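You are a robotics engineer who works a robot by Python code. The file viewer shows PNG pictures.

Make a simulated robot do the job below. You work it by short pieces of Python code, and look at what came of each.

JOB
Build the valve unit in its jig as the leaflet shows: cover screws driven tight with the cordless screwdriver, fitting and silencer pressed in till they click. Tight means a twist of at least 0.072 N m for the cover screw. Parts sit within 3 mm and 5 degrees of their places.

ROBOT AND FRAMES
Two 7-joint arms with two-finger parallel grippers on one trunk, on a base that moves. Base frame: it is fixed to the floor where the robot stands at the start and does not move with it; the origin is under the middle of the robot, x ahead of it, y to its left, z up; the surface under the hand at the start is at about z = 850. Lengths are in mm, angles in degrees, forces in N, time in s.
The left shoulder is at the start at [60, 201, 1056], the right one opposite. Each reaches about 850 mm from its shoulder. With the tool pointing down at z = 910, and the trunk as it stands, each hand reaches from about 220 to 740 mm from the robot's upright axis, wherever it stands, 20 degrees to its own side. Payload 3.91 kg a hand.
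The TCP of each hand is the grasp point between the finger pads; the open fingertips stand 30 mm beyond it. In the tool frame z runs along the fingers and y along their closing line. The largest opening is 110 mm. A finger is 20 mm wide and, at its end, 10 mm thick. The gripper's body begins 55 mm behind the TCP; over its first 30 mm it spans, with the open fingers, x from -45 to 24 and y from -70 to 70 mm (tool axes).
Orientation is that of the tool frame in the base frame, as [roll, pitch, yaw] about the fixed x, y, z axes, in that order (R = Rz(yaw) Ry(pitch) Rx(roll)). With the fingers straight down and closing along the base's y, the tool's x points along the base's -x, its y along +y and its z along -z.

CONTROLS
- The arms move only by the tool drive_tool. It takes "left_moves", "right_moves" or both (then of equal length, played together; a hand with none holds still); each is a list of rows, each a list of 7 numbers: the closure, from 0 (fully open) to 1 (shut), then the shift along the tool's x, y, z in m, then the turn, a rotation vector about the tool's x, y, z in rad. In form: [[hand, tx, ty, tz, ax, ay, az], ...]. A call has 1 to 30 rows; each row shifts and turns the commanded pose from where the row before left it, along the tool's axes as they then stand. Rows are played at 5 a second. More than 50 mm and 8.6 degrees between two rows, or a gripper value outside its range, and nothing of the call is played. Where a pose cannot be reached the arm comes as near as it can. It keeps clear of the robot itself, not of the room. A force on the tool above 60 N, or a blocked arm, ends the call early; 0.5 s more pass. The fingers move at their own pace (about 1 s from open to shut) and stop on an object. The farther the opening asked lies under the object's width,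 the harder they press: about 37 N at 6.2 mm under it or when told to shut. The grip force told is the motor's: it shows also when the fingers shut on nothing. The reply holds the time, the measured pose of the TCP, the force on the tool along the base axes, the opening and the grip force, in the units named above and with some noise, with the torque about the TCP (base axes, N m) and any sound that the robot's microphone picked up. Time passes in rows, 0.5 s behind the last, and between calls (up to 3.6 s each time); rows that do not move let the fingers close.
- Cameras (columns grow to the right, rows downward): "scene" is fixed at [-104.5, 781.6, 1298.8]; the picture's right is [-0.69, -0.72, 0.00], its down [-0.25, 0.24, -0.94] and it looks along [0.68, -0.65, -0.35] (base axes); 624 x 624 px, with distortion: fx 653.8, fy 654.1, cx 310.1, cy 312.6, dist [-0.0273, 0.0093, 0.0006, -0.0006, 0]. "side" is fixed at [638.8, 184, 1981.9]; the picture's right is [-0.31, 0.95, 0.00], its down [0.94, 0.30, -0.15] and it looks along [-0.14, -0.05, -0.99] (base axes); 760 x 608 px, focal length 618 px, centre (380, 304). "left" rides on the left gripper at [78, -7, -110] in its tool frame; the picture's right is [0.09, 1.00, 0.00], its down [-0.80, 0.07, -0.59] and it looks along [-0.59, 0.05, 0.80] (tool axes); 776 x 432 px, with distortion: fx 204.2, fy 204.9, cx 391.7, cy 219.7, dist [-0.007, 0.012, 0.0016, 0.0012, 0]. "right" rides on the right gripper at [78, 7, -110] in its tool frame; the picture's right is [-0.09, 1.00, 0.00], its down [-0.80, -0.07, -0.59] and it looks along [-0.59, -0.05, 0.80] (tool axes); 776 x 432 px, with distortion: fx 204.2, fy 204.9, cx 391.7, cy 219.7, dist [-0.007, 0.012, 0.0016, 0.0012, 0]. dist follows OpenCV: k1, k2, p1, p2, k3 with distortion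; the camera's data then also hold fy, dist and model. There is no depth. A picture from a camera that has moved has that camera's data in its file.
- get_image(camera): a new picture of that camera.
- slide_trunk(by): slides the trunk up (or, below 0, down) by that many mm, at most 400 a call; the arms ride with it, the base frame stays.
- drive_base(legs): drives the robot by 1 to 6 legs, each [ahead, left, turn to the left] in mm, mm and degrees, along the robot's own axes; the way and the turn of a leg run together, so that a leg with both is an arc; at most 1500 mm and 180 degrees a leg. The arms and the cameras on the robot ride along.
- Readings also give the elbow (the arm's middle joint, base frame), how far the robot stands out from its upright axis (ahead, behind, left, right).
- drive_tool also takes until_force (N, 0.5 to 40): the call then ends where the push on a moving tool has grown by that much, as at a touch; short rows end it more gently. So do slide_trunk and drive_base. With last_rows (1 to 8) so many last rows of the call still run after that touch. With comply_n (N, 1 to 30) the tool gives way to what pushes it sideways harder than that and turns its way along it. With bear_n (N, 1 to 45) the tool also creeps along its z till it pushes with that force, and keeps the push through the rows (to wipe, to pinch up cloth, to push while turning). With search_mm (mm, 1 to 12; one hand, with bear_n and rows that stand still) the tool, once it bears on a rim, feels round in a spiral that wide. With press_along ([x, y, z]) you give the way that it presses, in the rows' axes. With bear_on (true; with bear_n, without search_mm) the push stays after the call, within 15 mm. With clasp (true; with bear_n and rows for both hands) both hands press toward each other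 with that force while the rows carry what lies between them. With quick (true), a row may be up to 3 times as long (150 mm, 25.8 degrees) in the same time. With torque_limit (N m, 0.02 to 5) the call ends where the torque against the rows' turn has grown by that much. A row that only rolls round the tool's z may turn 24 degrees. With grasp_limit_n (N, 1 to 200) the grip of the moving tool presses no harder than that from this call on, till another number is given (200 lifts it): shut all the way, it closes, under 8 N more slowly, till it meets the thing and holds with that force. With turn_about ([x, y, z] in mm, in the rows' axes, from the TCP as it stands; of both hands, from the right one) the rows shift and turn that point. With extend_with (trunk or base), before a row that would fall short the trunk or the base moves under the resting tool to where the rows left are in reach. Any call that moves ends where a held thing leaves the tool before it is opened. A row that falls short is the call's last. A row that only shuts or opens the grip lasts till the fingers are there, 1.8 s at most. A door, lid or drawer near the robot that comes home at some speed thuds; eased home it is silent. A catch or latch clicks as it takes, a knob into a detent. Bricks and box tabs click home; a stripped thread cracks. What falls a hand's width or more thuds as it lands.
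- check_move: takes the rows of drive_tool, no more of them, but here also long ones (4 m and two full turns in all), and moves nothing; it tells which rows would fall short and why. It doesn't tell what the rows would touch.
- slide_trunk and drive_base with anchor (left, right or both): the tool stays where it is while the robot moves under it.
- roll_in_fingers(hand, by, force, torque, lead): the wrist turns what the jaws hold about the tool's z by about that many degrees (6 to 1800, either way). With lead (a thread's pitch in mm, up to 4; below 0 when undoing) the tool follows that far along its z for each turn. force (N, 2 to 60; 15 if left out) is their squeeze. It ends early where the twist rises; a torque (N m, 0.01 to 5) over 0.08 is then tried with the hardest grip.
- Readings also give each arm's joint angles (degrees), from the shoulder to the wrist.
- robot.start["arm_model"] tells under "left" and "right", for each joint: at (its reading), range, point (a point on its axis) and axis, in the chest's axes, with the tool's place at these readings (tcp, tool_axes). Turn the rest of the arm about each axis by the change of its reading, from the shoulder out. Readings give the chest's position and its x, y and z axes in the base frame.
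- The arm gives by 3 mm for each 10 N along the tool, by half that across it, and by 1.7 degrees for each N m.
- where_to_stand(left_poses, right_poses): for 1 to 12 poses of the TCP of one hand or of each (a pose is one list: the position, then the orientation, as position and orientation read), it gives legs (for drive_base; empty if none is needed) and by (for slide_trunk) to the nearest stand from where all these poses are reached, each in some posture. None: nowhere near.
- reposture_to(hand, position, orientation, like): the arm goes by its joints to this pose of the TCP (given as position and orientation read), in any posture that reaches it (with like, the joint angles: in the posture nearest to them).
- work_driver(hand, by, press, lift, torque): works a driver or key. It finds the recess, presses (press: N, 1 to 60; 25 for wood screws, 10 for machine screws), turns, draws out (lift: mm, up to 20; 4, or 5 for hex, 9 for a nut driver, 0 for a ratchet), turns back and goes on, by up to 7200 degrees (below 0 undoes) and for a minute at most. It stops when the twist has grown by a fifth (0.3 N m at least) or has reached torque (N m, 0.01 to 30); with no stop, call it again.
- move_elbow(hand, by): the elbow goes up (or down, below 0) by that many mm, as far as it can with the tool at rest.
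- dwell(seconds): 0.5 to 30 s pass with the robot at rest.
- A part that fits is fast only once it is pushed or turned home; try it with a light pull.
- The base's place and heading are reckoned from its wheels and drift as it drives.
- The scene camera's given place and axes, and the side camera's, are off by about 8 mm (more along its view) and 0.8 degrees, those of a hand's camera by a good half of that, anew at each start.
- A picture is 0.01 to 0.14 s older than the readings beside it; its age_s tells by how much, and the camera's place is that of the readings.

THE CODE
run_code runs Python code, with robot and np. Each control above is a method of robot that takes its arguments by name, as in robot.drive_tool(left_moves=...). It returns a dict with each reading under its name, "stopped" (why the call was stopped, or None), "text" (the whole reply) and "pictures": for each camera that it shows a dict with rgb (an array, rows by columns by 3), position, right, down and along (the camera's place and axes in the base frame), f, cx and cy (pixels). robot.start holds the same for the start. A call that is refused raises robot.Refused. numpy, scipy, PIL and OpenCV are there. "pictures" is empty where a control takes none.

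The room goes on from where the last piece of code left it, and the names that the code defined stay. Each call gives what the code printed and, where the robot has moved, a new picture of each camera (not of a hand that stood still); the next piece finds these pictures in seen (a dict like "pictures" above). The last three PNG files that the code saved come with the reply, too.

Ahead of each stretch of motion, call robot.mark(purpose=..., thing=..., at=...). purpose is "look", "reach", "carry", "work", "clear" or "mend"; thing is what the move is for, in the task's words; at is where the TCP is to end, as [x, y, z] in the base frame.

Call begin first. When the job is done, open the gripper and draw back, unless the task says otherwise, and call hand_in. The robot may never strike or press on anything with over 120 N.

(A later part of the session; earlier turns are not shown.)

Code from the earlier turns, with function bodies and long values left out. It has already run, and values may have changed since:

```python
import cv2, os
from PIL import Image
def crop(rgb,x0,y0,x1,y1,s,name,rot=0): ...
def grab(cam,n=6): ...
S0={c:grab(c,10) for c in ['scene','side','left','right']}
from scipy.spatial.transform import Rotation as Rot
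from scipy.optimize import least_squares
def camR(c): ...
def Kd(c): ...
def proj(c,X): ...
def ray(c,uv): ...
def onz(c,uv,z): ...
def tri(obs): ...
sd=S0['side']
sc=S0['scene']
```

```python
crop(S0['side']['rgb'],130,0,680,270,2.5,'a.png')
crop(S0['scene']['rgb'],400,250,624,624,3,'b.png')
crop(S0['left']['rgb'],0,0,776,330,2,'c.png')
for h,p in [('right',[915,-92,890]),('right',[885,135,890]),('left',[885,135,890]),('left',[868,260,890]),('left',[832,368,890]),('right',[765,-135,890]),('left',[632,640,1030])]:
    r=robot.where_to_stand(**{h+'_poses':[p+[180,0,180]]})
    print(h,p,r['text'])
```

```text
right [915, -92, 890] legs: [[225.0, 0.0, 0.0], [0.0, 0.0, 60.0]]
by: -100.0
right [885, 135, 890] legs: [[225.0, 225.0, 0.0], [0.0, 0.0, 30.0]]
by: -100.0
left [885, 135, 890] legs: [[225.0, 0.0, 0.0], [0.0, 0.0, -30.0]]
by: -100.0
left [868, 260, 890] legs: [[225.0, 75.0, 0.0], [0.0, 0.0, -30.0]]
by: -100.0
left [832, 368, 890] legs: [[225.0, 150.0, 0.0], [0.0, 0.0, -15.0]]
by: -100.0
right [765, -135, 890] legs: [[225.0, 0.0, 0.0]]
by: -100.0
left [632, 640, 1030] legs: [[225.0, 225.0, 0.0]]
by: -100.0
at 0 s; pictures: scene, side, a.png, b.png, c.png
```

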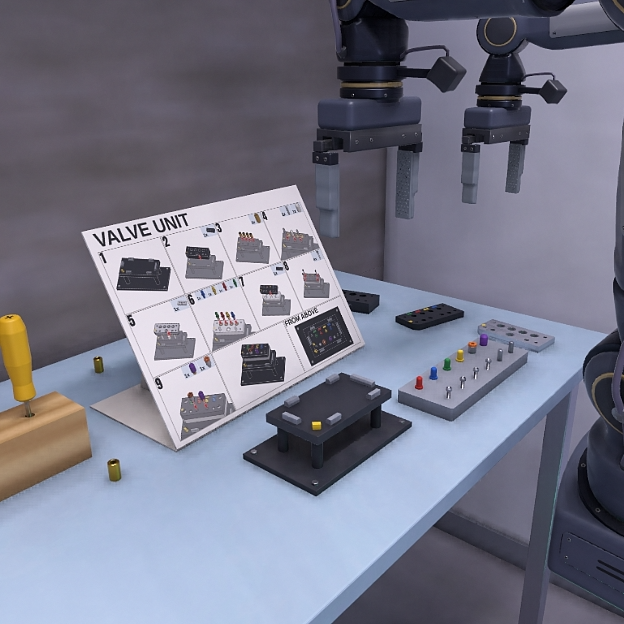

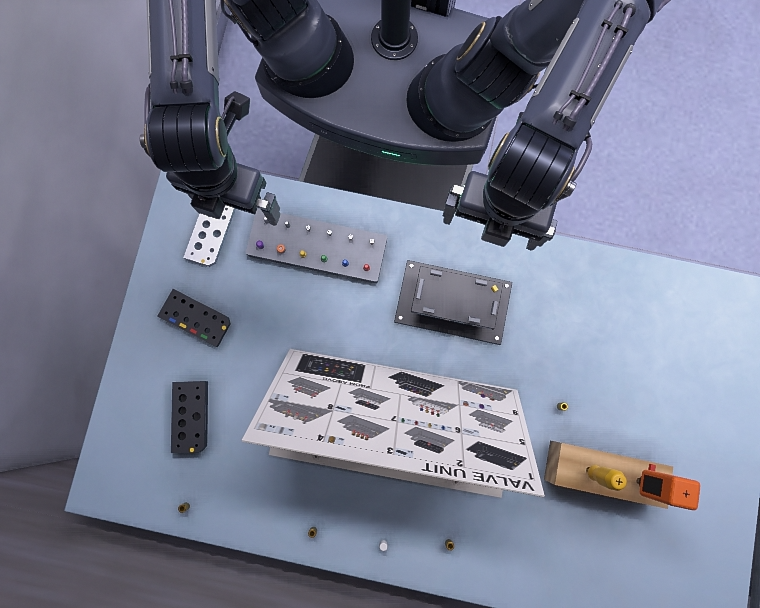

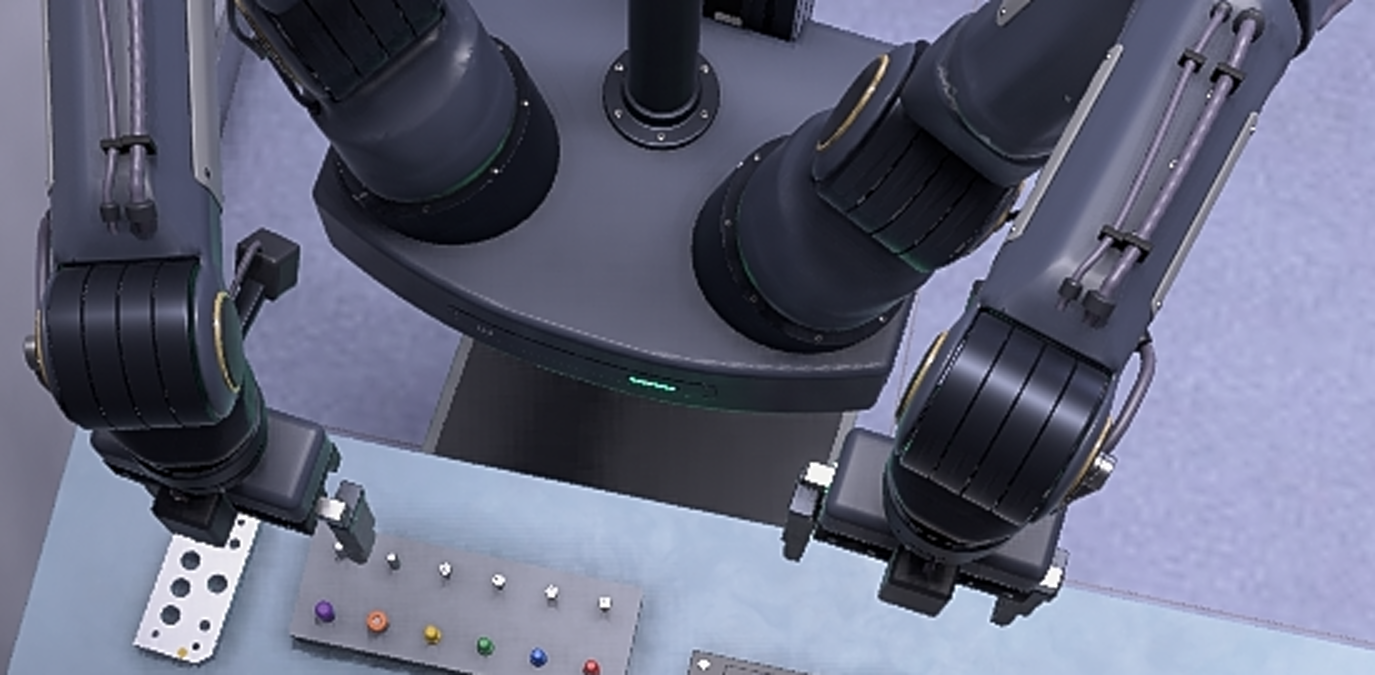

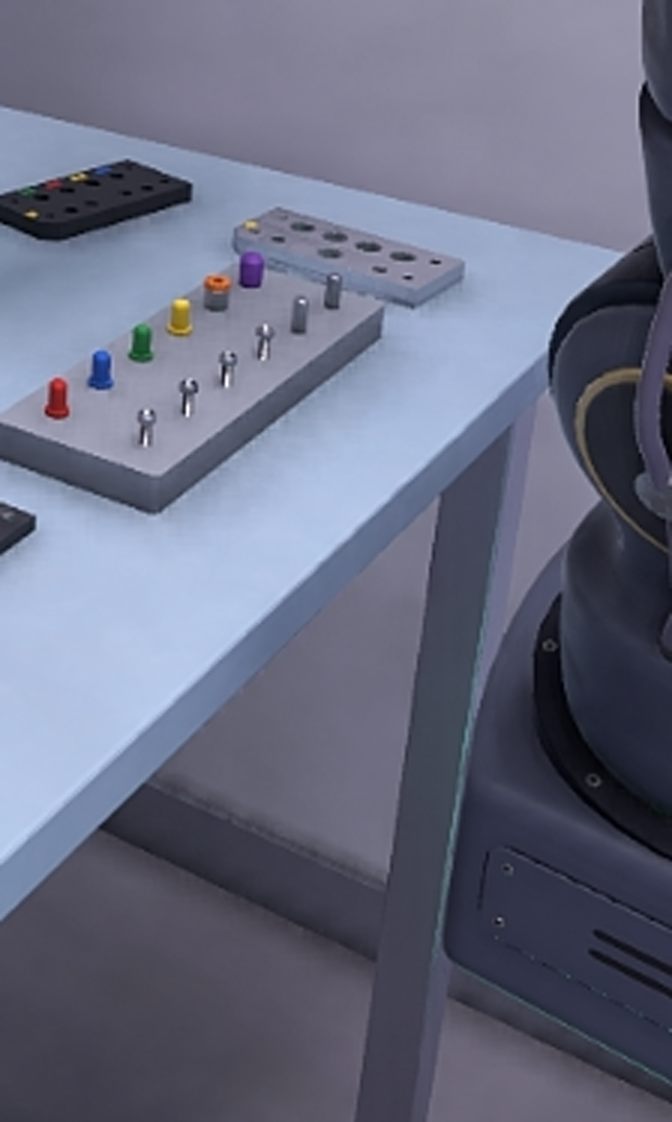

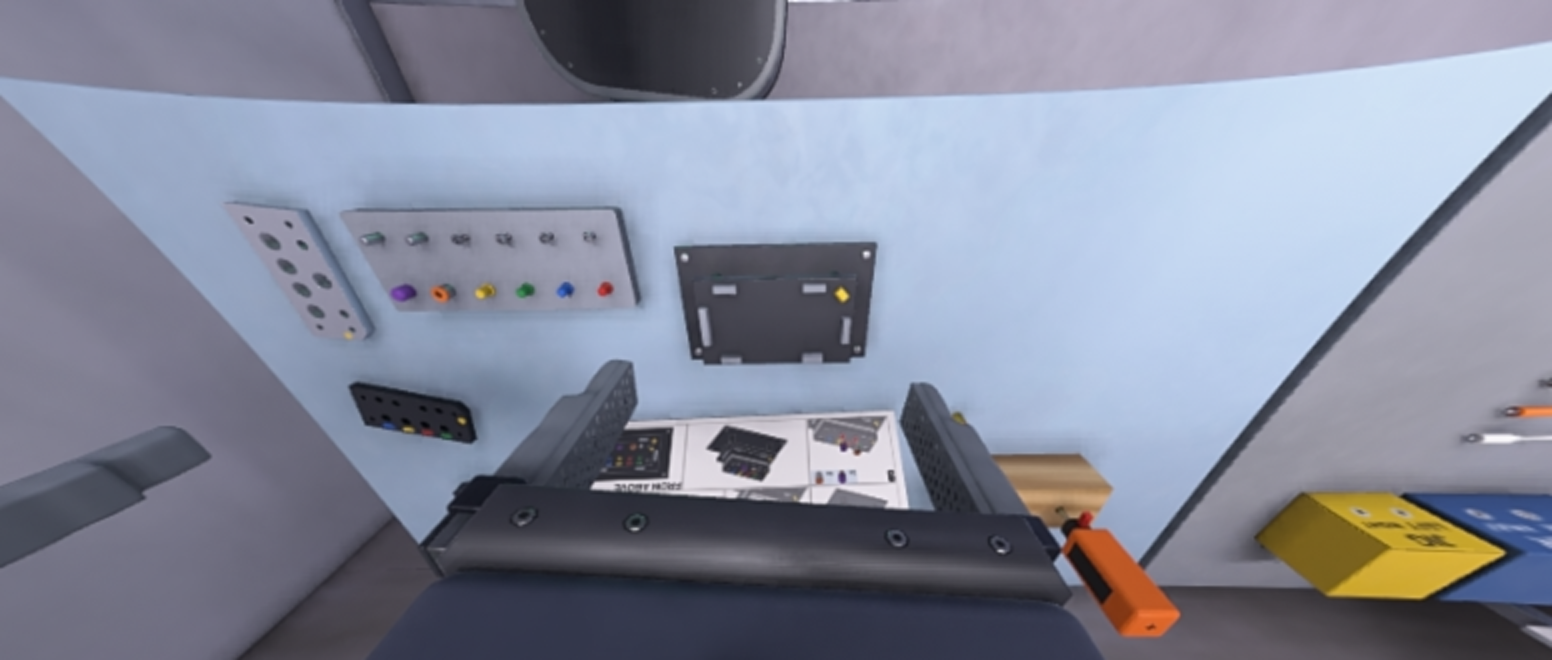

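```python
def gcrop(rgb,x0,y0,x1,y1,s,name,pts=None,step=10,gamma=1.0,grid=True):
    x0,y0,x1,y1=[int(round(a)) for a in (x0,y0,x1,y1)]
    M=np.array([[s,0,-x0*s],[0,s,-y0*s]],float)
    im=cv2.warpAffine(rgb,M,(int((x1-x0)*s),int((y1-y0)*s)),flags=cv2.INTER_CUBIC)
    if gamma!=1: im=(255*(im/255.)**gamma).astype(np.uint8)
    if grid:
        for x in range((x0//step+1)*step,x1,step):
            cv2.line(im,(int((x-x0)*s),0),(int((x-x0)*s),8),(255,255,0),1); cv2.putText(im,str(x),(int((x-x0)*s)-12,20),0,0.38,(255,255,0),1)
        for y in range((y0//step+1)*step,y1,step):
            cv2.line(im,(0,int((y-y0)*s)),(8,int((y-y0)*s)),(255,255,0),1); cv2.putText(im,str(y),(10,int((y-y0)*s)+4),0,0.38,(255,255,0),1)
    if pts is not None:
        for p in np.atleast_2d(pts):
            cv2.drawMarker(im,(int(round((p[0]-x0)*s)),int(round((p[1]-y0)*s))),(0,255,0),cv2.MARKER_CROSS,9,1)
    if name: Image.fromarray(im).save(name)
    return im
gcrop(S0['right']['rgb'],280,20,540,260,5,'a.png',gamma=.8)
gcrop(S0['right']['rgb'],510,10,750,170,5,'b.png',gamma=.8)
gcrop(S0['left']['rgb'],100,90,460,230,4,'c.png',gamma=.8)
```

```text
at 0 s; pictures: a.png, b.png, c.png
```

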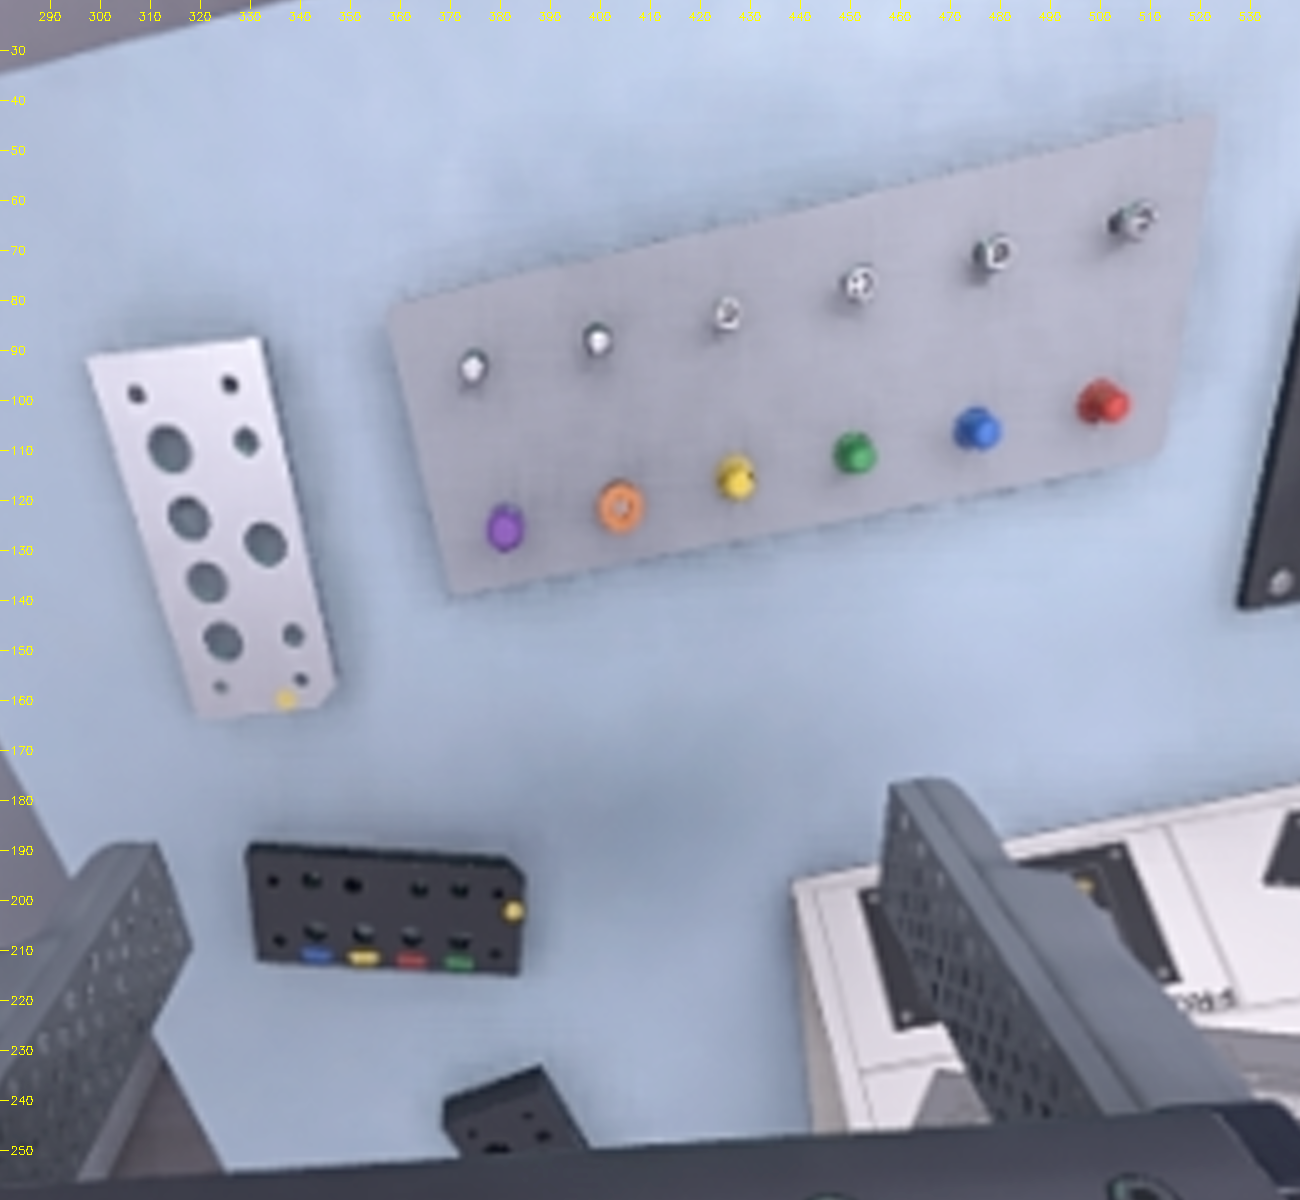

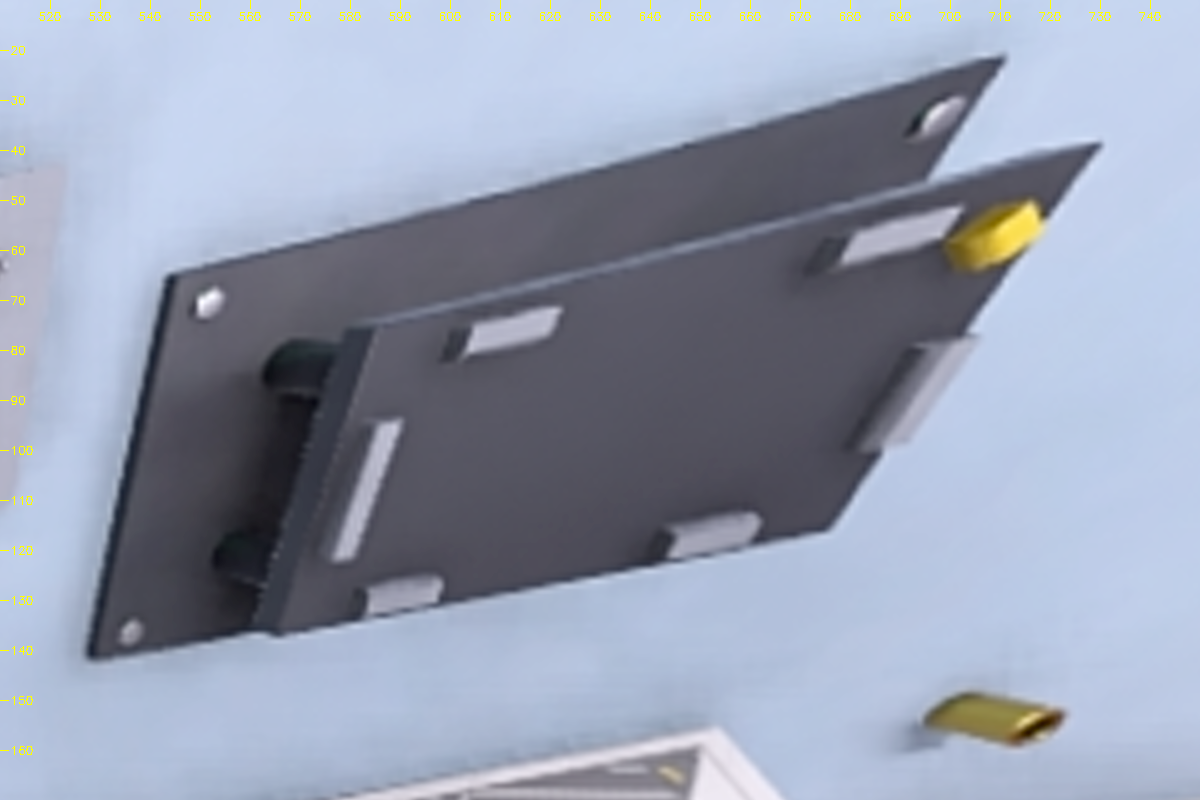

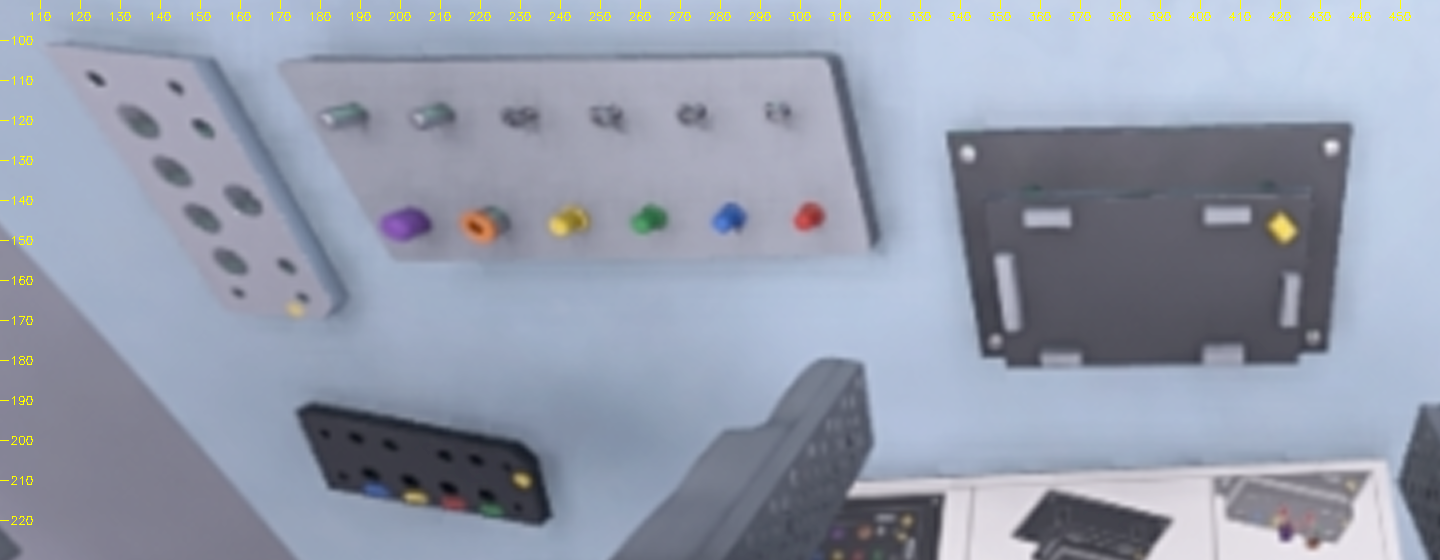

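```python
def rs(x0,y0,s): return lambda x,y:np.array([(x+.5)/s-.5+x0,(y+.5)/s-.5+y0])
def gs(x0,y0,s): return lambda x,y:np.array([x/s+x0,y/s+y0])
def RR(o): return Rot.from_euler('xyz',o,degrees=True).as_matrix()
VIEWS={}  # name -> (camera kind, cam dict)
OBS=[]    # (view, point, uv, sigma)
for k in S0: VIEWS[k+'0']=(k,S0[k])
def add(view,f,d,sig=0.35):
    for n,p in d.items(): OBS.append((view,n,f(*p),sig))
add('side0',rs(140,180,4),dict(p_b2=(265,176),p_b3=(248,220),p_b4=(232,263),p_f=(308,213),p_d1=(336,149),p_d2=(287,280),p_s2=(345,116),p_s4=(273,313),p_s3=(208,293),p_dot=(251,323),
 c_s2=(139,469),c_s1=(104,531),c_s4=(329,567),c_s3=(295,629),c_lb=(129,561),c_ly=(171,582),c_lr=(213,604),c_lg=(256,626),c_dot=(336,591),
 fit=(563,274),sc1=(928,244),sc2=(843,227),sc3=(757,208),sc4=(672,190),pin1=(586,173),pin2=(502,155)))
add('right0',gs(280,20,5),dict(p_s1=(136,394),p_s2=(229,384),p_s3=(220,687),p_s4=(301,679),p_b1=(169,449),p_b2=(188,518),p_b3=(207,582),p_b4=(223,641),p_f=(265,544),p_d1=(246,441),p_d2=(293,635),p_dot=(286,700),
 c_lb=(316,955),c_ly=(363,958),c_lr=(411,961),c_lg=(459,963),c_dot=(513,910),c_s2=(272,881),c_s1=(280,940),c_s4=(498,893),c_s3=(495,954),
 pin2=(472,368),pin1=(598,340),sc4=(728,314),sc3=(860,284),sc2=(997,253),sc1=(1140,218),fit=(621,508)))
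add('right0',gs(510,10,5),dict(j_bnr=(209,301),j_bnl=(941,113),j_bfr=(132,632),j_tnr=(376,326),j_tnl=(1102,143),j_tfl=(830,529),j_tfr=(281,636),j_pnr=(176,274),j_pnl=(1007,56),j_pfr=(98,659)),0.6)
add('left0',gs(100,90,4),dict(p_s1=(96,78),p_s2=(176,87),p_s3=(238,293),p_s4=(302,297),p_b1=(139,122),p_b2=(172,171),p_b3=(202,218),p_b4=(231,262),p_f=(243,200),p_d1=(203,128),p_d2=(287,265),p_dot=(295,309),
 c_lb=(376,491),c_ly=(415,497),c_lr=(453,503),c_lg=(491,510),c_dot=(522,480),fit=(480,228),
 j_bnr=(967,153),j_bnl=(1332,147),j_bfr=(995,341),j_bfl=(1313,337),j_pnr=(947,131),j_pnl=(1352,123),j_pfr=(982,357),j_pfl=(1328,351),j_tfr=(1006,367),j_tfl=(1298,363)))
add('scene0',rs(320,270,5),dict(p_b4=(904,278),p_b3=(958,294),p_b2=(1014,310),p_b1=(1072,327),p_f=(949,322),p_d2=(863,299),p_d1=(1033,349),p_s1=(1126,337),p_s2=(1080,362),p_s3=(872,261),p_dot=(819,274),
 c_lg=(447,218),c_lr=(489,207),c_ly=(530,195),c_lb=(571,185),c_dot=(453,257),fit=(762,368)))
add('scene0',rs(235,360,7),dict(j_bfl=(132,638),j_bnl=(561,856),j_bnr=(1172,428),j_pfl=(55,657),j_pnl=(568,915),j_pnr=(1240,436),j_tfl=(217,379),j_tnl=(580,541),j_tnr=(1097,213),j_tfr=(742,87)))
add('side0',rs(385,250,9),dict(j_bnr=(238,141),j_bnl=(1096,321),j_bfr=(141,608),j_bfl=(1008,791),j_pnr=(200,91),j_pnl=(1147,289),j_pfl=(1046,848),j_pfr=(82,650),j_tnr=(318,146),j_tnl=(1060,298),j_tfl=(986,705),j_tfr=(238,548)))
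add('scene0',rs(70,175,4),dict(l_tl=(46,228),l_tr=(905,39),l_br=(1181,668),l_bl=(427,1097)),.6)
add('side0',lambda x,y:rs(230,335,4)(1319-x,679-y),dict(l_tl=(62,34),l_tr=(1273,257),l_br=(1079,623),l_bl=(169,459)),.6)
add('right0',gs(280,20,5),dict(l_br=(793,881)),.6); add('right0',gs(510,10,5),dict(l_bl=(719,728)),.6); add('left0',gs(100,90,4),dict(l_bl=(1386,461)),.6)
add('side0',rs(520,380,6),dict(sl4=(266,158),drv=(998,683),hd=(595,610)))
add('scene0',rs(0,300,5),dict(sl4=(568,805),sl3=(490,290),hd=(45,85)))
add('side0',rs(150,470,4),dict(sl3=(1201,303)))
add('left0',rs(440,170,6),dict(drv=(813,860)))
add('right0',gs(510,10,5),dict(sl4=(1037,726)),.6)
CAL={k:np.zeros(6) for k in ['scene','side','left','right']}
def corr(kind,c,d=None):
    d=CAL[kind] if d is None else d
    R=camR(c); R2=R@Rot.from_rotvec(np.radians(d[3:])).as_matrix()
    o=dict(c); o['position']=np.array(c['position'])+R@d[:3]; o['right'],o['down'],o['along']=R2.T
    return o
PTS={}; VD={}
def bundle(extra=None,verbose=True,vs=(0.4,0.08)):
    names=sorted({n for v,n,uv,s in OBS if len({v2 for v2,n2,_,_ in OBS if n2==n})>=2})
    ob=[o for o in OBS if o[1] in names]
    for n in names:
        if n not in PTS: PTS[n]=tri([(corr(*VIEWS[v]),uv) for v,n2,uv,s in ob if n2==n])[0]
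    kinds=list(CAL); vn=sorted({o[0] for o in ob}); hv=[v for v in vn if VIEWS[v][0] in('left','right')]
    idx={n:i for i,n in enumerate(names)}
    grp={v:(np.array([idx[o[1]] for o in ob if o[0]==v]),np.array([o[2] for o in ob if o[0]==v]),np.array([o[3] for o in ob if o[0]==v])) for v in vn}
    x0=np.r_[np.concatenate([CAL[k] for k in kinds]),np.concatenate([VD.get(v,np.zeros(6)) for v in hv]),np.concatenate([PTS[n] for n in names])]
    pri={'scene':[6,6,10,.6,.6,.6],'side':[6,6,10,.6,.6,.6],'left':[3,3,4,.35,.35,.35],'right':[3,3,4,.35,.35,.35]}
    def un(x):
        return {k:x[6*i:6*i+6] for i,k in enumerate(kinds)},{v:x[24+6*i:30+6*i] for i,v in enumerate(hv)},x[24+6*len(hv):].reshape(-1,3)
    def res(x,parts=False):
        C,V,X=un(x); r=[]; pp={}
        for v in vn:
            k,c=VIEWS[v]; i,uv,s=grp[v]
            e=proj(corr(k,c,C[k]+V.get(v,0)),X[i])-uv; pp[v]=e
            e=e/s[:,None]; m=np.linalg.norm(e,axis=1,keepdims=True)+1e-9
            r.append((e*np.sqrt(np.where(m<2,1,(4*m-4)/m**2))).ravel())
        if parts: return pp
        for k in kinds: r.append(C[k]/pri[k])
        for v in hv: r.append(V[v]/np.array([vs[0]]*3+[vs[1]]*3))
        if extra: r.append(np.array(extra({n:X[idx[n]] for n in names},C)))
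        return np.concatenate(r)
    s=least_squares(res,x0,method='lm' ,max_nfev=40*len(x0))
    C,V,X=un(s.x); CAL.update(C); VD.update(V); PTS.update({n:X[idx[n]] for n in names})
    if verbose:
        sdv=np.sqrt(np.diag(np.linalg.inv(s.jac.T@s.jac)))
        for i,k in enumerate(kinds): print(k,C[k],'+-',sdv[6*i:6*i+6])
        for v,e in res(s.x,True).items():
            m=np.linalg.norm(e,axis=1); print(v,'rms %.2f'%np.sqrt((m**2).mean()),[(names[grp[v][0][j]],round(m[j],1)) for j in np.where(m>1)[0]])
def level(Pp,C):
    r=[]
    for g in (['j_bnr','j_bnl','j_bfr','j_bfl'],['j_tnr','j_tnl','j_tfr','j_tfl'],['j_pnr','j_pnl','j_pfr','j_pfl'],[n for n in Pp if n.startswith('p_') and n!='p_dot'],['sl3','sl4'],['l_bl','l_br'],['l_tl','l_tr'],['sc1','sc2','sc3','sc4'],['c_lb','c_ly','c_lr','c_lg']):
        z=np.array([Pp[n][2] for n in g]); r+=list((z-z.mean())/0.1)
    return r
bundle(level)
for n in sorted(PTS): print(n,PTS[n])
```

```text
scene [-2.48 -5.36  8.5  -0.18 -0.45  0.44] +- [3.37 3.04 5.55 0.09 0.18 0.11]
side [-4.06 -0.26  3.43  0.26  0.14 -0.02] +- [3.52 3.52 5.56 0.17 0.17 0.19]
left [ 3.28 -0.55 -4.09  0.49 -0.2   0.16] +- [2.2  2.1  2.56 0.17 0.17 0.17]
right [-1.67 -0.71  3.96  0.05  0.57 -0.01] +- [2.49 2.19 2.66 0.18 0.16 0.17]
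left0 rms 0.23 []
right0 rms 0.28 []
scene0 rms 0.38 [('l_br', np.float64(1.6))]
side0 rms 0.19 []
c_dot [ 597.87 -131.38  855.26]
c_lb [ 613.93 -226.01  855.47]
c_lg [ 624.05 -160.35  855.48]
c_lr [ 620.68 -182.44  855.47]
c_ly [ 617.3  -204.28  855.48]
c_s1 [ 604.5  -241.62  854.94]
c_s2 [ 572.62 -236.51  856.25]
c_s3 [ 620.09 -142.54  856.13]
c_s4 [ 588.48 -137.76  854.86]
drv [ 628.04  635.25 1069.98]
fit [429.78 -75.99 878.55]
hd [ 640.99  552.61 1038.77]
j_bfl [462.74 349.92 853.07]
j_bfr [480.48 170.67 853.06]
j_bnl [363.07 340.24 853.06]
j_bnr [380.86 160.49 853.05]
j_pfl [471.16 360.87 850.42]
j_pfr [491.75 162.23 850.41]
j_pnl [352.98 348.38 850.42]
j_pnr [372.6  149.9  850.39]
j_tfl [455.86 333.9  902.42]
j_tfr [471.03 185.81 902.45]
j_tnl [373.32 325.52 902.4 ]
j_tnr [388.28 176.76 902.42]
l_bl [541.35 412.31 849.06]
l_br [597.51  -4.82 849.09]
l_tl [ 690.61  432.71 1107.93]
l_tr [ 746.55   15.23 1107.94]
p_b1 [ 402.11 -230.28  855.77]
p_b2 [ 424.02 -230.03  855.77]
p_b3 [ 446.22 -229.9   855.77]
p_b4 [ 468.17 -229.63  855.77]
p_d1 [ 401.66 -203.03  855.78]
p_d2 [ 467.87 -202.36  855.76]
p_dot [ 492.4  -211.27  855.78]
p_f [ 434.82 -204.7   855.77]
p_s1 [ 384.93 -236.2   855.76]
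p_s2 [ 384.81 -204.29  855.77]
p_s3 [ 485.28 -235.62  855.78]
p_s4 [ 484.76 -203.44  855.78]
pin1 [381.42 -81.33 878.58]
pin2 [ 385.39 -121.07  878.71]
sc1 [365.23  78.36 878.43]
sc2 [369.77  38.5  878.43]
sc3 [373.65  -1.55 878.44]
sc4 [377.71 -41.23 878.44]
sl3 [833.31 371.15 866.67]
sl4 [545.28 495.38 866.69]
at 0 s; pictures: none, as the robot has not moved
```

```python
sd=corr('side',S0['side']); sc=corr('scene',S0['scene']); lf=corr('left',S0['left']); rt=corr('right',S0['right'])
gcrop(S0['scene']['rgb'],500,380,624,624,4,'a.png',gamma=.6)
gcrop(S0['side']['rgb'],230,0,560,240,4,'b.png',gamma=.6)
gcrop(S0['right']['rgb'],180,0,480,80,4,'c.png',gamma=.6)
for n,uv in [('tab1',(65,512)),('tab2',(163,172)),('tab3',(759,275)),('tab4',(745,607)),('tab5',(490,607))]:
    print(n,onz(sd,uv,845))
print(onz(rt,(218,50),845))
```

```text
tab1 [ 990.77 -287.15  845.  ]
tab2 [ 350.88 -347.87  845.  ]
tab3 [197.5  786.92 845.  ]
tab4 [778.64 889.31 845.  ]
tab5 [913.09 470.01 845.  ]
[ 313.43 -353.88  845.  ]
at 0 s; pictures: a.png, b.png, c.png
```

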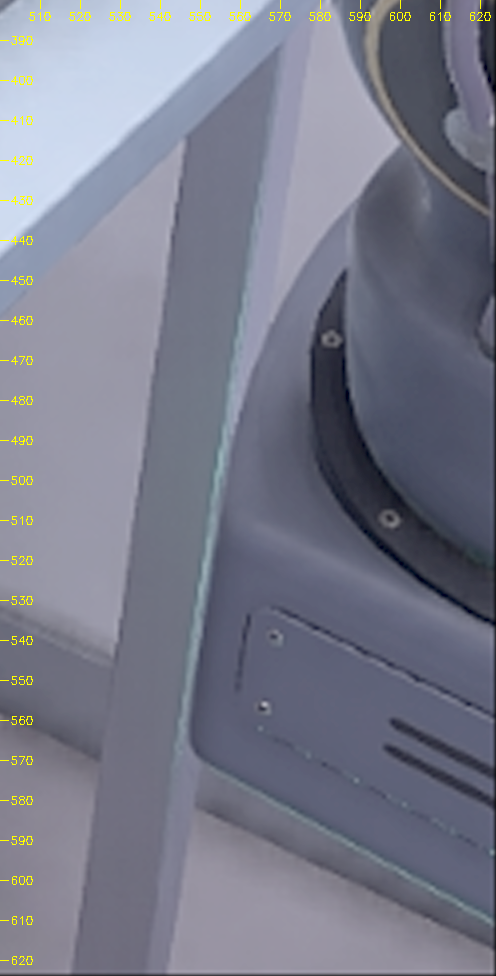

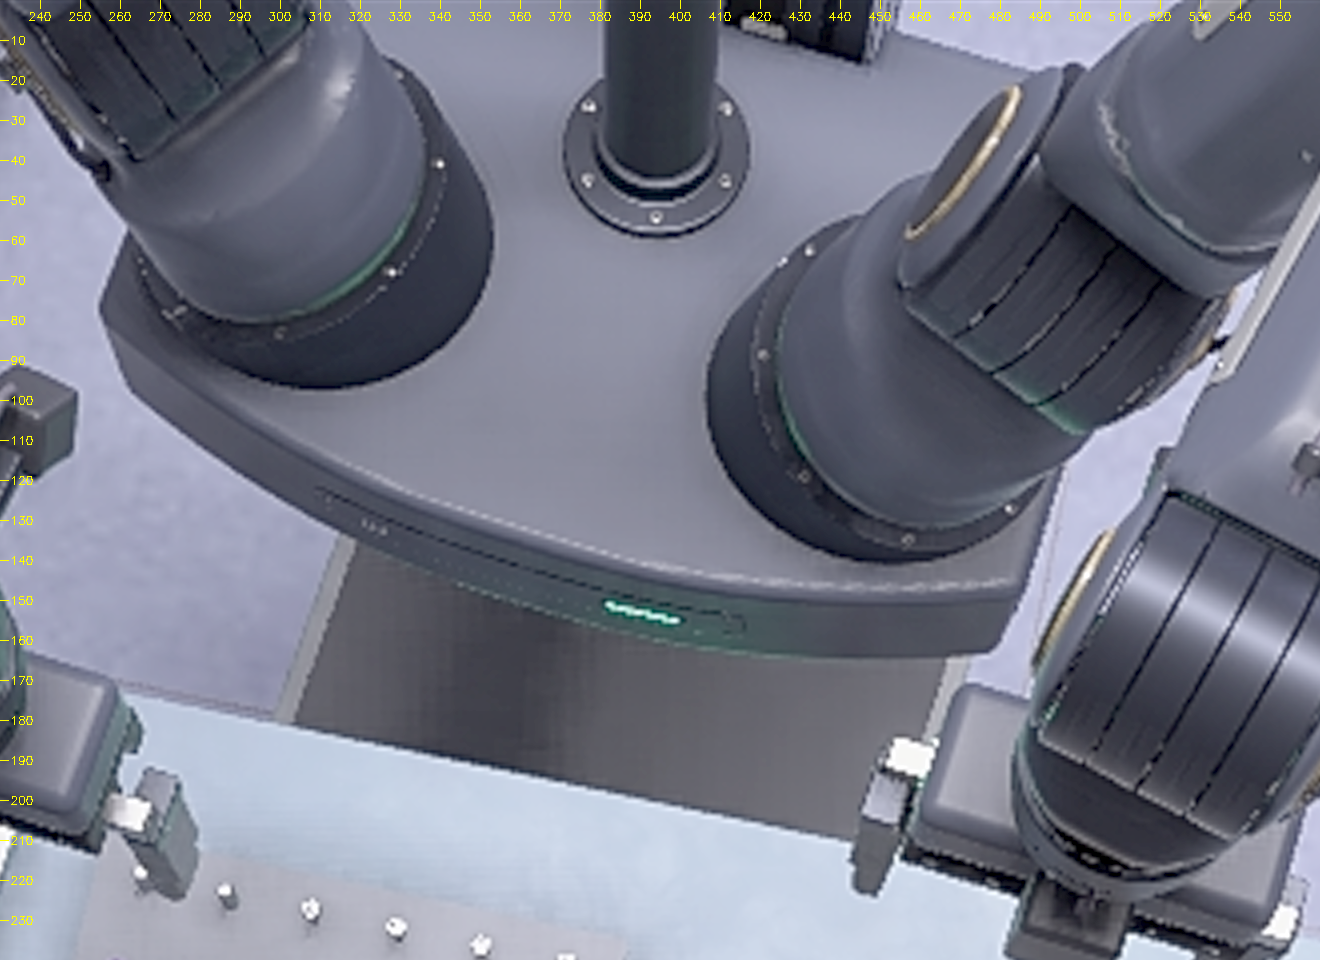

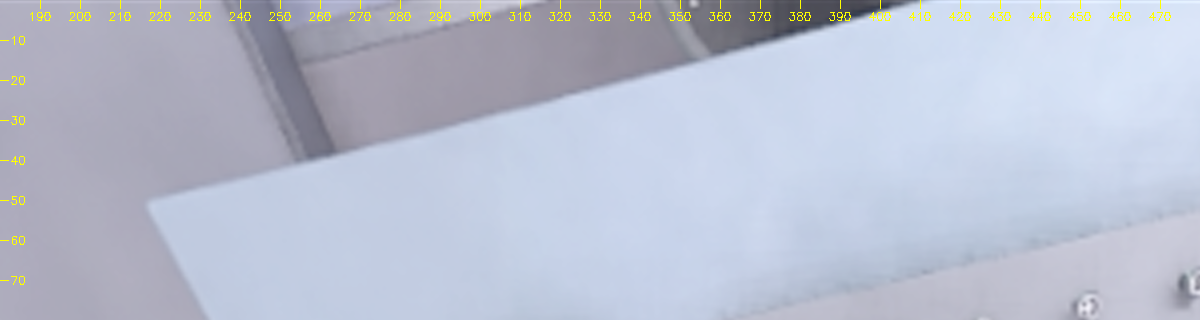

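```python
print('plat bottom FL',tri([(sd,(478,163)),(sc,(549,569))]))
print('plat top FL',tri([(sd,(486,146)),(sc,(558,511))]))
print('bolt',tri([(sd,(482.3,127.3)),(sc,(597.5,509.5))]), tri([(sd,(457,134.8)),(sc,(582.8,464.8))]))
for z in (800,): 
    for uv in [(478,163),(430,164),(380,158),(340,144),(300,125),(263,99)]: print(uv,onz(sd,uv,z))
for z in (200,250,300):
    print(z,'base edges',onz(sd,(299,180),z),onz(sd,(315,134),z),onz(sd,(472,165),z), 'left cam',[onz(lf,p,z).round() for p in [(260,0),(275,35),(300,47),(340,50),(378,48),(392,25),(394,0)]])
print('table edge',onz(sd,(300,181),845),onz(sd,(440,210),845),onz(sd,(700,264),845),onz(sc,(310,623),845),onz(sc,(560,389),845))
print('table under edge',ray(sc,(500,457.5)))
print('leg',onz(rt,(235,0),0),onz(rt,(255,40),0), onz(rt,(250,6),0))
```

```text
plat bottom FL (array([129.32, 224.31, 804.25]), [array([-0.1, -0.3]), array([-0.7,  0.1])])
plat top FL (array([127.08, 226.92, 881.14]), [array([0.1, 0.3]), array([ 0.6, -0.1])])
bolt (array([ 96.83, 209.11, 889.6 ]), [array([-0. , -0.2]), array([-0.4,  0.1])]) (array([133.07, 168.59, 905.1 ]), [array([-0. , -0.1]), array([-0.2,  0. ])])
(478, 163) [128.1  224.87 800.  ]
(430, 164) [159.66 133.9  800.  ]
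(380, 158) [178.37  34.68 800.  ]
(340, 144) [174.87 -51.06 800.  ]
(300, 125) [ 161.2 -140.9  800. ]
(263, 99) [ 131.18 -230.91  800.  ]
200 base edges [  84.85 -249.94  200.  ] [ -68.71 -251.27  200.  ] [-120.48  232.29  200.  ] left cam [array([ 117., -251.,  200.]), array([ 207., -222.,  200.]), array([ 234., -131.,  200.]), array([229.,  32., 200.]), array([210., 187., 200.]), array([138., 238., 200.]), array([ 72., 240., 200.])]
250 base edges [ 100.43 -237.86  250.  ] [ -48.8  -239.15  250.  ] [-99.12 230.82 250.  ] left cam [array([ 125., -227.,  250.]), array([ 210., -200.,  250.]), array([ 236., -113.,  250.]), array([231.,  42., 250.]), array([213., 190., 250.]), array([144., 239., 250.]), array([ 82., 241., 250.])]
300 base edges [ 116.02 -225.77  300.  ] [ -28.9  -227.03  300.  ] [-77.76 229.35 300.  ] left cam [array([ 132., -204.,  300.]), array([ 214., -178.,  300.]), array([238., -95., 300.]), array([234.,  52., 300.]), array([216., 193., 300.]), array([151., 240., 300.]), array([ 91., 241., 300.])]
table edge [287.23 -91.58 845.  ] [260.05 180.82 845.  ] [210.84 676.69 845.  ] [224.23 479.41 845.  ] [281.84 -91.33 845.  ]
table under edge [[ 0.4  -0.75 -0.53]]
leg [  78.32 -724.38    0.  ] [ 200.22 -704.55    0.  ] [  97.7  -671.62    0.  ]
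at 0 s; pictures: none, as the robot has not moved
```

```python
AM=robot.start['arm_model']
def fk(h,q):
    m=AM[h]; R=np.eye(3); t=np.zeros(3); pts=[]
    for i in range(7):
        a=np.array(m['axis'][i]); a=a/np.linalg.norm(a); p=np.array(m['point'][i])
        pts.append(R@p+t)
        Ri=Rot.from_rotvec(a*np.radians(q[i]-m['at'][i])).as_matrix()
        t=R@(p-Ri@p)+t; R=R@Ri
    return R@np.array(m['tcp'])+t, R@np.array(m['tool_axes']).T, np.array(pts)
def Rz(a): return Rot.from_euler('z',a,degrees=True).as_matrix()
def Rdown(yaw): return Rz(yaw)@np.diag([-1.,1,-1])   # yaw 0: camera toward -x, closing along y
def ik(h,stand,p,R,q0,wz=0.02):
    Rc=Rz(stand[2]); c=np.array([stand[0],stand[1],stand[3]])
    pl=Rc.T@(np.array(p)-c); Rl=Rc.T@R; rg=np.array(AM[h]['range'])
    def f(q):
        a,B,pts=fk(h,q)
        return np.r_[a-pl,300*Rot.from_matrix(B@Rl.T).as_rotvec(),wz*(400-pts[3][2])]
    s=least_squares(f,np.clip(q0,rg[:,0]+1,rg[:,1]-1),bounds=(rg[:,0],rg[:,1]))
    pts=fk(h,s.x)[2]@Rc.T+c
    return s.x,np.linalg.norm(s.fun[:6]),pts
def segd(a,b,c,d):
    s=np.linspace(0,1,60)[:,None]; A=a+(b-a)*s; B=c+(d-c)*np.linspace(0,1,200)[:,None]
    return np.linalg.norm(A[:,None]-B[None],axis=2).min()
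TA=5.7
def uv2xy(u,v): return (Rz(TA)@[u,v,0])[:2]
def xy2uv(p): return (Rz(-TA)@[p[0],p[1],0])[:2]
ZT=845
far={n:onz(sd,uv,866.7) for n,uv in [('sl1',rs(150,470,4)(127,154)),('sl2',rs(150,470,4)(648,254)),('filt',rs(150,470,4)(934,306)),('sl3',rs(150,470,4)(1201,303))]}
far['body']=onz(sd,rs(140,180,4)(191,947),866)
far['jig']=np.mean([PTS[n] for n in ['j_tnr','j_tnl','j_tfr','j_tfl']],0)+[0,0,25]
for n,p in far.items(): print(n,p,xy2uv(p))
plat=np.array([(-130,226),(129,226),(160,134),(178,35),(178,-35),(160,-134),(129,-226),(-130,-226)])
def platd(stand,p):
    poly=(plat@Rz(stand[2])[:2,:2].T+stand[:2]).astype(np.float32)
    return -cv2.pointPolygonTest(poly,(float(p[0]),float(p[1])),True)
trayc=onz(sd,rs(140,180,4)(991,223),862); print('tray corner',trayc,xy2uv(trayc))
for (u,v,th) in [(138,173,45),(135,140,55),(130,105,65),(125,60,75)]:
    st=np.r_[uv2xy(u,v),th+TA,1147]
    print('stand',st,'clear jig %.0f tray %.0f screw %.0f red %.0f'%(platd(st,PTS['j_tnr']),platd(st,trayc),platd(st,PTS['sc1']),platd(st,[415,84])))
    for n,p in far.items():
        yaw={'jig':96,'body':18}.get(n,5)
        q,e,pts=ik('right',st,p+[0,0,20],Rdown(yaw),[0,30,0,80,0,80,0])
        print('  ',n,q.round(),'err %.1f'%e,'leaflet %.0f'%segd(pts[3],pts[5],PTS['l_tl'],PTS['l_tr']),'elbow',pts[3].round())
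print(robot.get_image(camera='right').keys())
```

```text
sl1 [916.59 -89.17 866.7 ] [ 903.2  -179.77]
sl2 [886.9 138.7 866.7] [896.29  49.93]
filt [869.61 262.35 866.7 ] [891.37 174.69]
sl3 [833.44 371.07 866.7 ] [866.17 286.46]
body [ 767.09 -134.55  866.  ] [ 749.93 -210.08]
jig [422.12 255.5  927.42] [445.41 212.31]
tray corner [342.72 101.78 862.  ] [351.14  67.24]
stand [ 120.14  185.85   50.7  1147.  ] clear jig 28 tray -1 screw 32 red 67
   sl1 [ 66.  65.  -8.  25.   0.  72. -23.] err 0.4 leaflet 65 elbow [ 633.    1. 1187.]
   sl2 [ 39.  55. -17.  55.   0.  56.  -1.] err 0.1 leaflet 74 elbow [ 629.  123. 1267.]
   filt [ 27.  60. -19.  53.   0.  57.  11.] err 0.2 leaflet 72 elbow [ 619.  191. 1263.]
   sl3 [ 16.  64. -20.  51.   0.  58.  22.] err 0.2 leaflet 60 elbow [ 598.  250. 1257.]
   body [ 74.  41.  -6.  75.   0.  44. -46.] err 0.1 leaflet 133 elbow [ 574.  -33. 1314.]
   jig [-41.  31. -42. 147.   0.  10. -42.] err 0.0 leaflet 293 elbow [ 389.  209. 1459.]
stand [ 120.43  152.72   60.7  1147.  ] clear jig 21 tray -7 screw 24 red 65
   sl1 [ 77.  60.  -4.  32.   0.  68. -23.] err 0.3 leaflet 73 elbow [ 641.    1. 1208.]
   sl2 [ 50.  51. -14.  59.   0.  53.  -2.] err 0.1 leaflet 80 elbow [ 637.  124. 1277.]
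   filt [ 36.  55. -17.  58.   0.  54.  11.] err 0.1 leaflet 78 elbow [ 626.  192. 1274.]
   sl3 [ 24.  59. -20.  55.   0.  56.  23.] err 0.1 leaflet 65 elbow [ 605.  252. 1268.]
   body [ 89.  39.  -1.  78.   0.  43. -46.] err 0.1 leaflet 133 elbow [ 581.  -33. 1320.]
   jig [-38.  29. -46. 148.   0.   9. -39.] err 0.0 leaflet 293 elbow [ 394.  212. 1460.]
stand [ 118.93  117.39   70.7  1147.  ] clear jig 18 tray -10 screw 19 red 64
   sl1 [ 89.  59.  -0.  34.   0.  67. -23.] err 0.3 leaflet 76 elbow [ 643.    2. 1213.]
   sl2 [ 62.  49. -10.  61.   0.  53.  -2.] err 0.1 leaflet 81 elbow [ 639.  124. 1281.]
   filt [ 47.  52. -15.  59.   0.  53.  11.] err 0.1 leaflet 80 elbow [ 629.  193. 1277.]
   sl3 [ 35.  56. -18.  57.   0.  55.  23.] err 0.1 leaflet 67 elbow [ 607.  252. 1271.]
   body [103.  39.   5.  79.   0.  42. -47.] err 0.1 leaflet 133 elbow [ 583.  -33. 1322.]
   jig [-33.  26. -50. 149.   0.   9. -38.] err 0.0 leaflet 293 elbow [ 396.  214. 1461.]
stand [ 118.42   72.12   80.7  1147.  ] clear jig 29 tray -9 screw 17 red 65
   sl1 [ 99.  59.   3.  35.   0.  67. -23.] err 0.3 leaflet 78 elbow [ 643.   -3. 1215.]
   sl2 [73. 48. -6. 60.  0. 53. -1.] err 0.1 leaflet 80 elbow [ 638.  120. 1279.]
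   filt [ 58.  50. -11.  58.   0.  54.  12.] err 0.1 leaflet 78 elbow [ 627.  189. 1274.]
   sl3 [ 45.  54. -15.  54.   0.  56.  23.] err 0.1 leaflet 65 elbow [ 606.  248. 1266.]
   body [115.  40.  10.  79.   0.  42. -46.] err 0.1 leaflet 134 elbow [ 582.  -37. 1323.]
   jig [-27.  24. -53. 147.   0.  10. -37.] err 0.0 leaflet 293 elbow [ 394.  208. 1460.]
dict_keys(['stopped', 'text', 'taken', 'pictures'])
at 0 s; pictures: none, as the robot has not moved
```

```python
from scipy.spatial.transform import Slerp
def mkrows(p0,R0,poses):
    rows=[]; p=np.array(p0,float); R=R0
    for (p1,R1,g) in poses:
        rows.append([float(g)]+list(R.T@(np.array(p1)-p)/1000)+list(Rot.from_matrix(R.T@R1).as_rotvec()))
        p=np.array(p1,float); R=R1
    return [[float(a) for a in r] for r in rows]
ST=dict(robot.start)
def pose(h): return np.array(ST[h+'_position'],float),RR(ST[h+'_orientation'])
def emu(st,p,R):
    Rc=Rz(st[2]); return Rc.T@(np.array(p)-[st[0],st[1],st[3]])+[2,1,1057],Rc.T@R
for (u,v,th) in [(138,173,45),(133,135,55),(125,60,75)]:
  st=np.r_[uv2xy(u,v),th+TA,1147]
  J=far['jig']
  for yj in (6,96):
    seq=[([600,-20,1200],18),(far['body']+[0,0,150],18),(far['body']+[0,0,15],18),(far['body']+[0,0,120],18),([560,0,1020],(18+yj)/2),(J+[0,0,90],yj),(J+[0,0,15],yj),(J+[0,0,90],yj),(J+[100,0,250],yj),([750,139,1180],yj),(far['sl2']+[0,0,280],yj),(far['sl2']+[0,0,20],yj)]
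    ps=[emu(st,p,Rdown(y))+(0,) for p,y in seq]
    r=robot.check_move(right_moves=mkrows(*pose('right'),ps))
    print(th,yj,r['text'],'\n')
print(r.keys())
```

```text
45 6 every row is in reach 

45 96 every row is in reach 

55 6 right hand would fall short: row 6, 7, 8, 9 (row 6: the arm would meet the robot's body; short by 143.0 mm and 3.0 degrees; another posture of the arm reaches the last pose; with extend_with the robot looks for a place from which the rows are in reach) 

55 96 every row is in reach 

75 6 right hand would fall short: row 6, 7, 8, 9 (row 6: the arm would meet the robot's body; short by 157.0 mm and 3.0 degrees; another posture of the arm reaches the last pose; with extend_with the robot looks for a place from which the rows are in reach) 

75 96 every row is in reach 

dict_keys(['stopped', 'text', 'every row is in reach', 'pictures'])
at 0 s; pictures: scene, side
```

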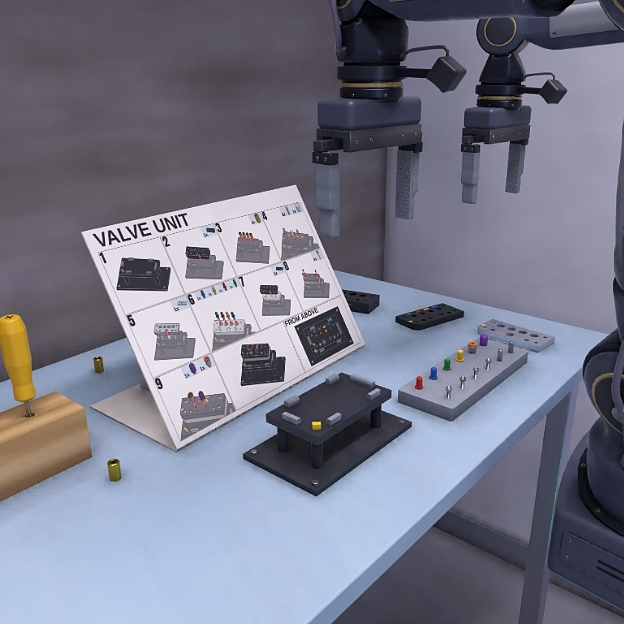

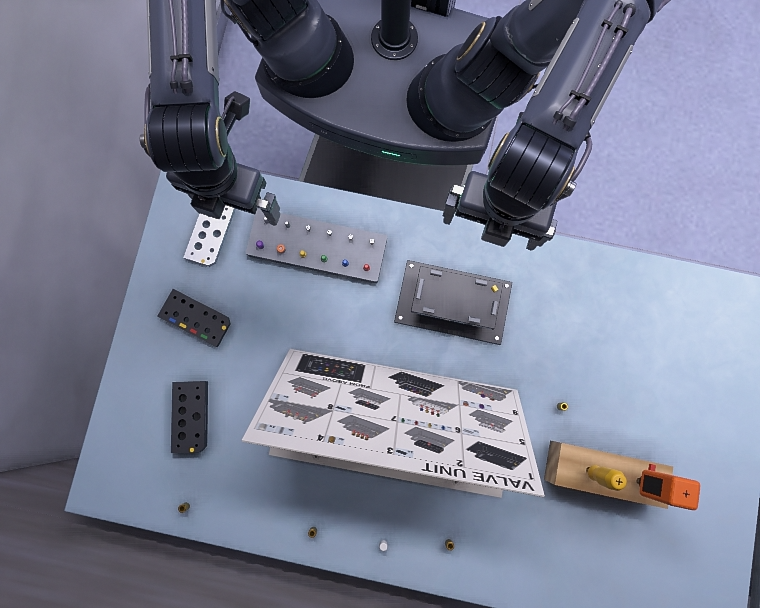

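```python
a=gcrop(S0['side']['rgb'],0,400,200,608,4,None,gamma=.6)
b=gcrop(S0['scene']['rgb'],300,100,500,308,4,None,gamma=.6)
Image.fromarray(np.hstack([a,b])).save('a.png')
gcrop(S0['scene']['rgb'],70,320,230,460,6,'b.png',gamma=.8)
gcrop(S0['side']['rgb'],230,420,560,520,4,'c.png',gamma=.8)
```

```text
at 0 s; pictures: a.png, b.png, c.png
```

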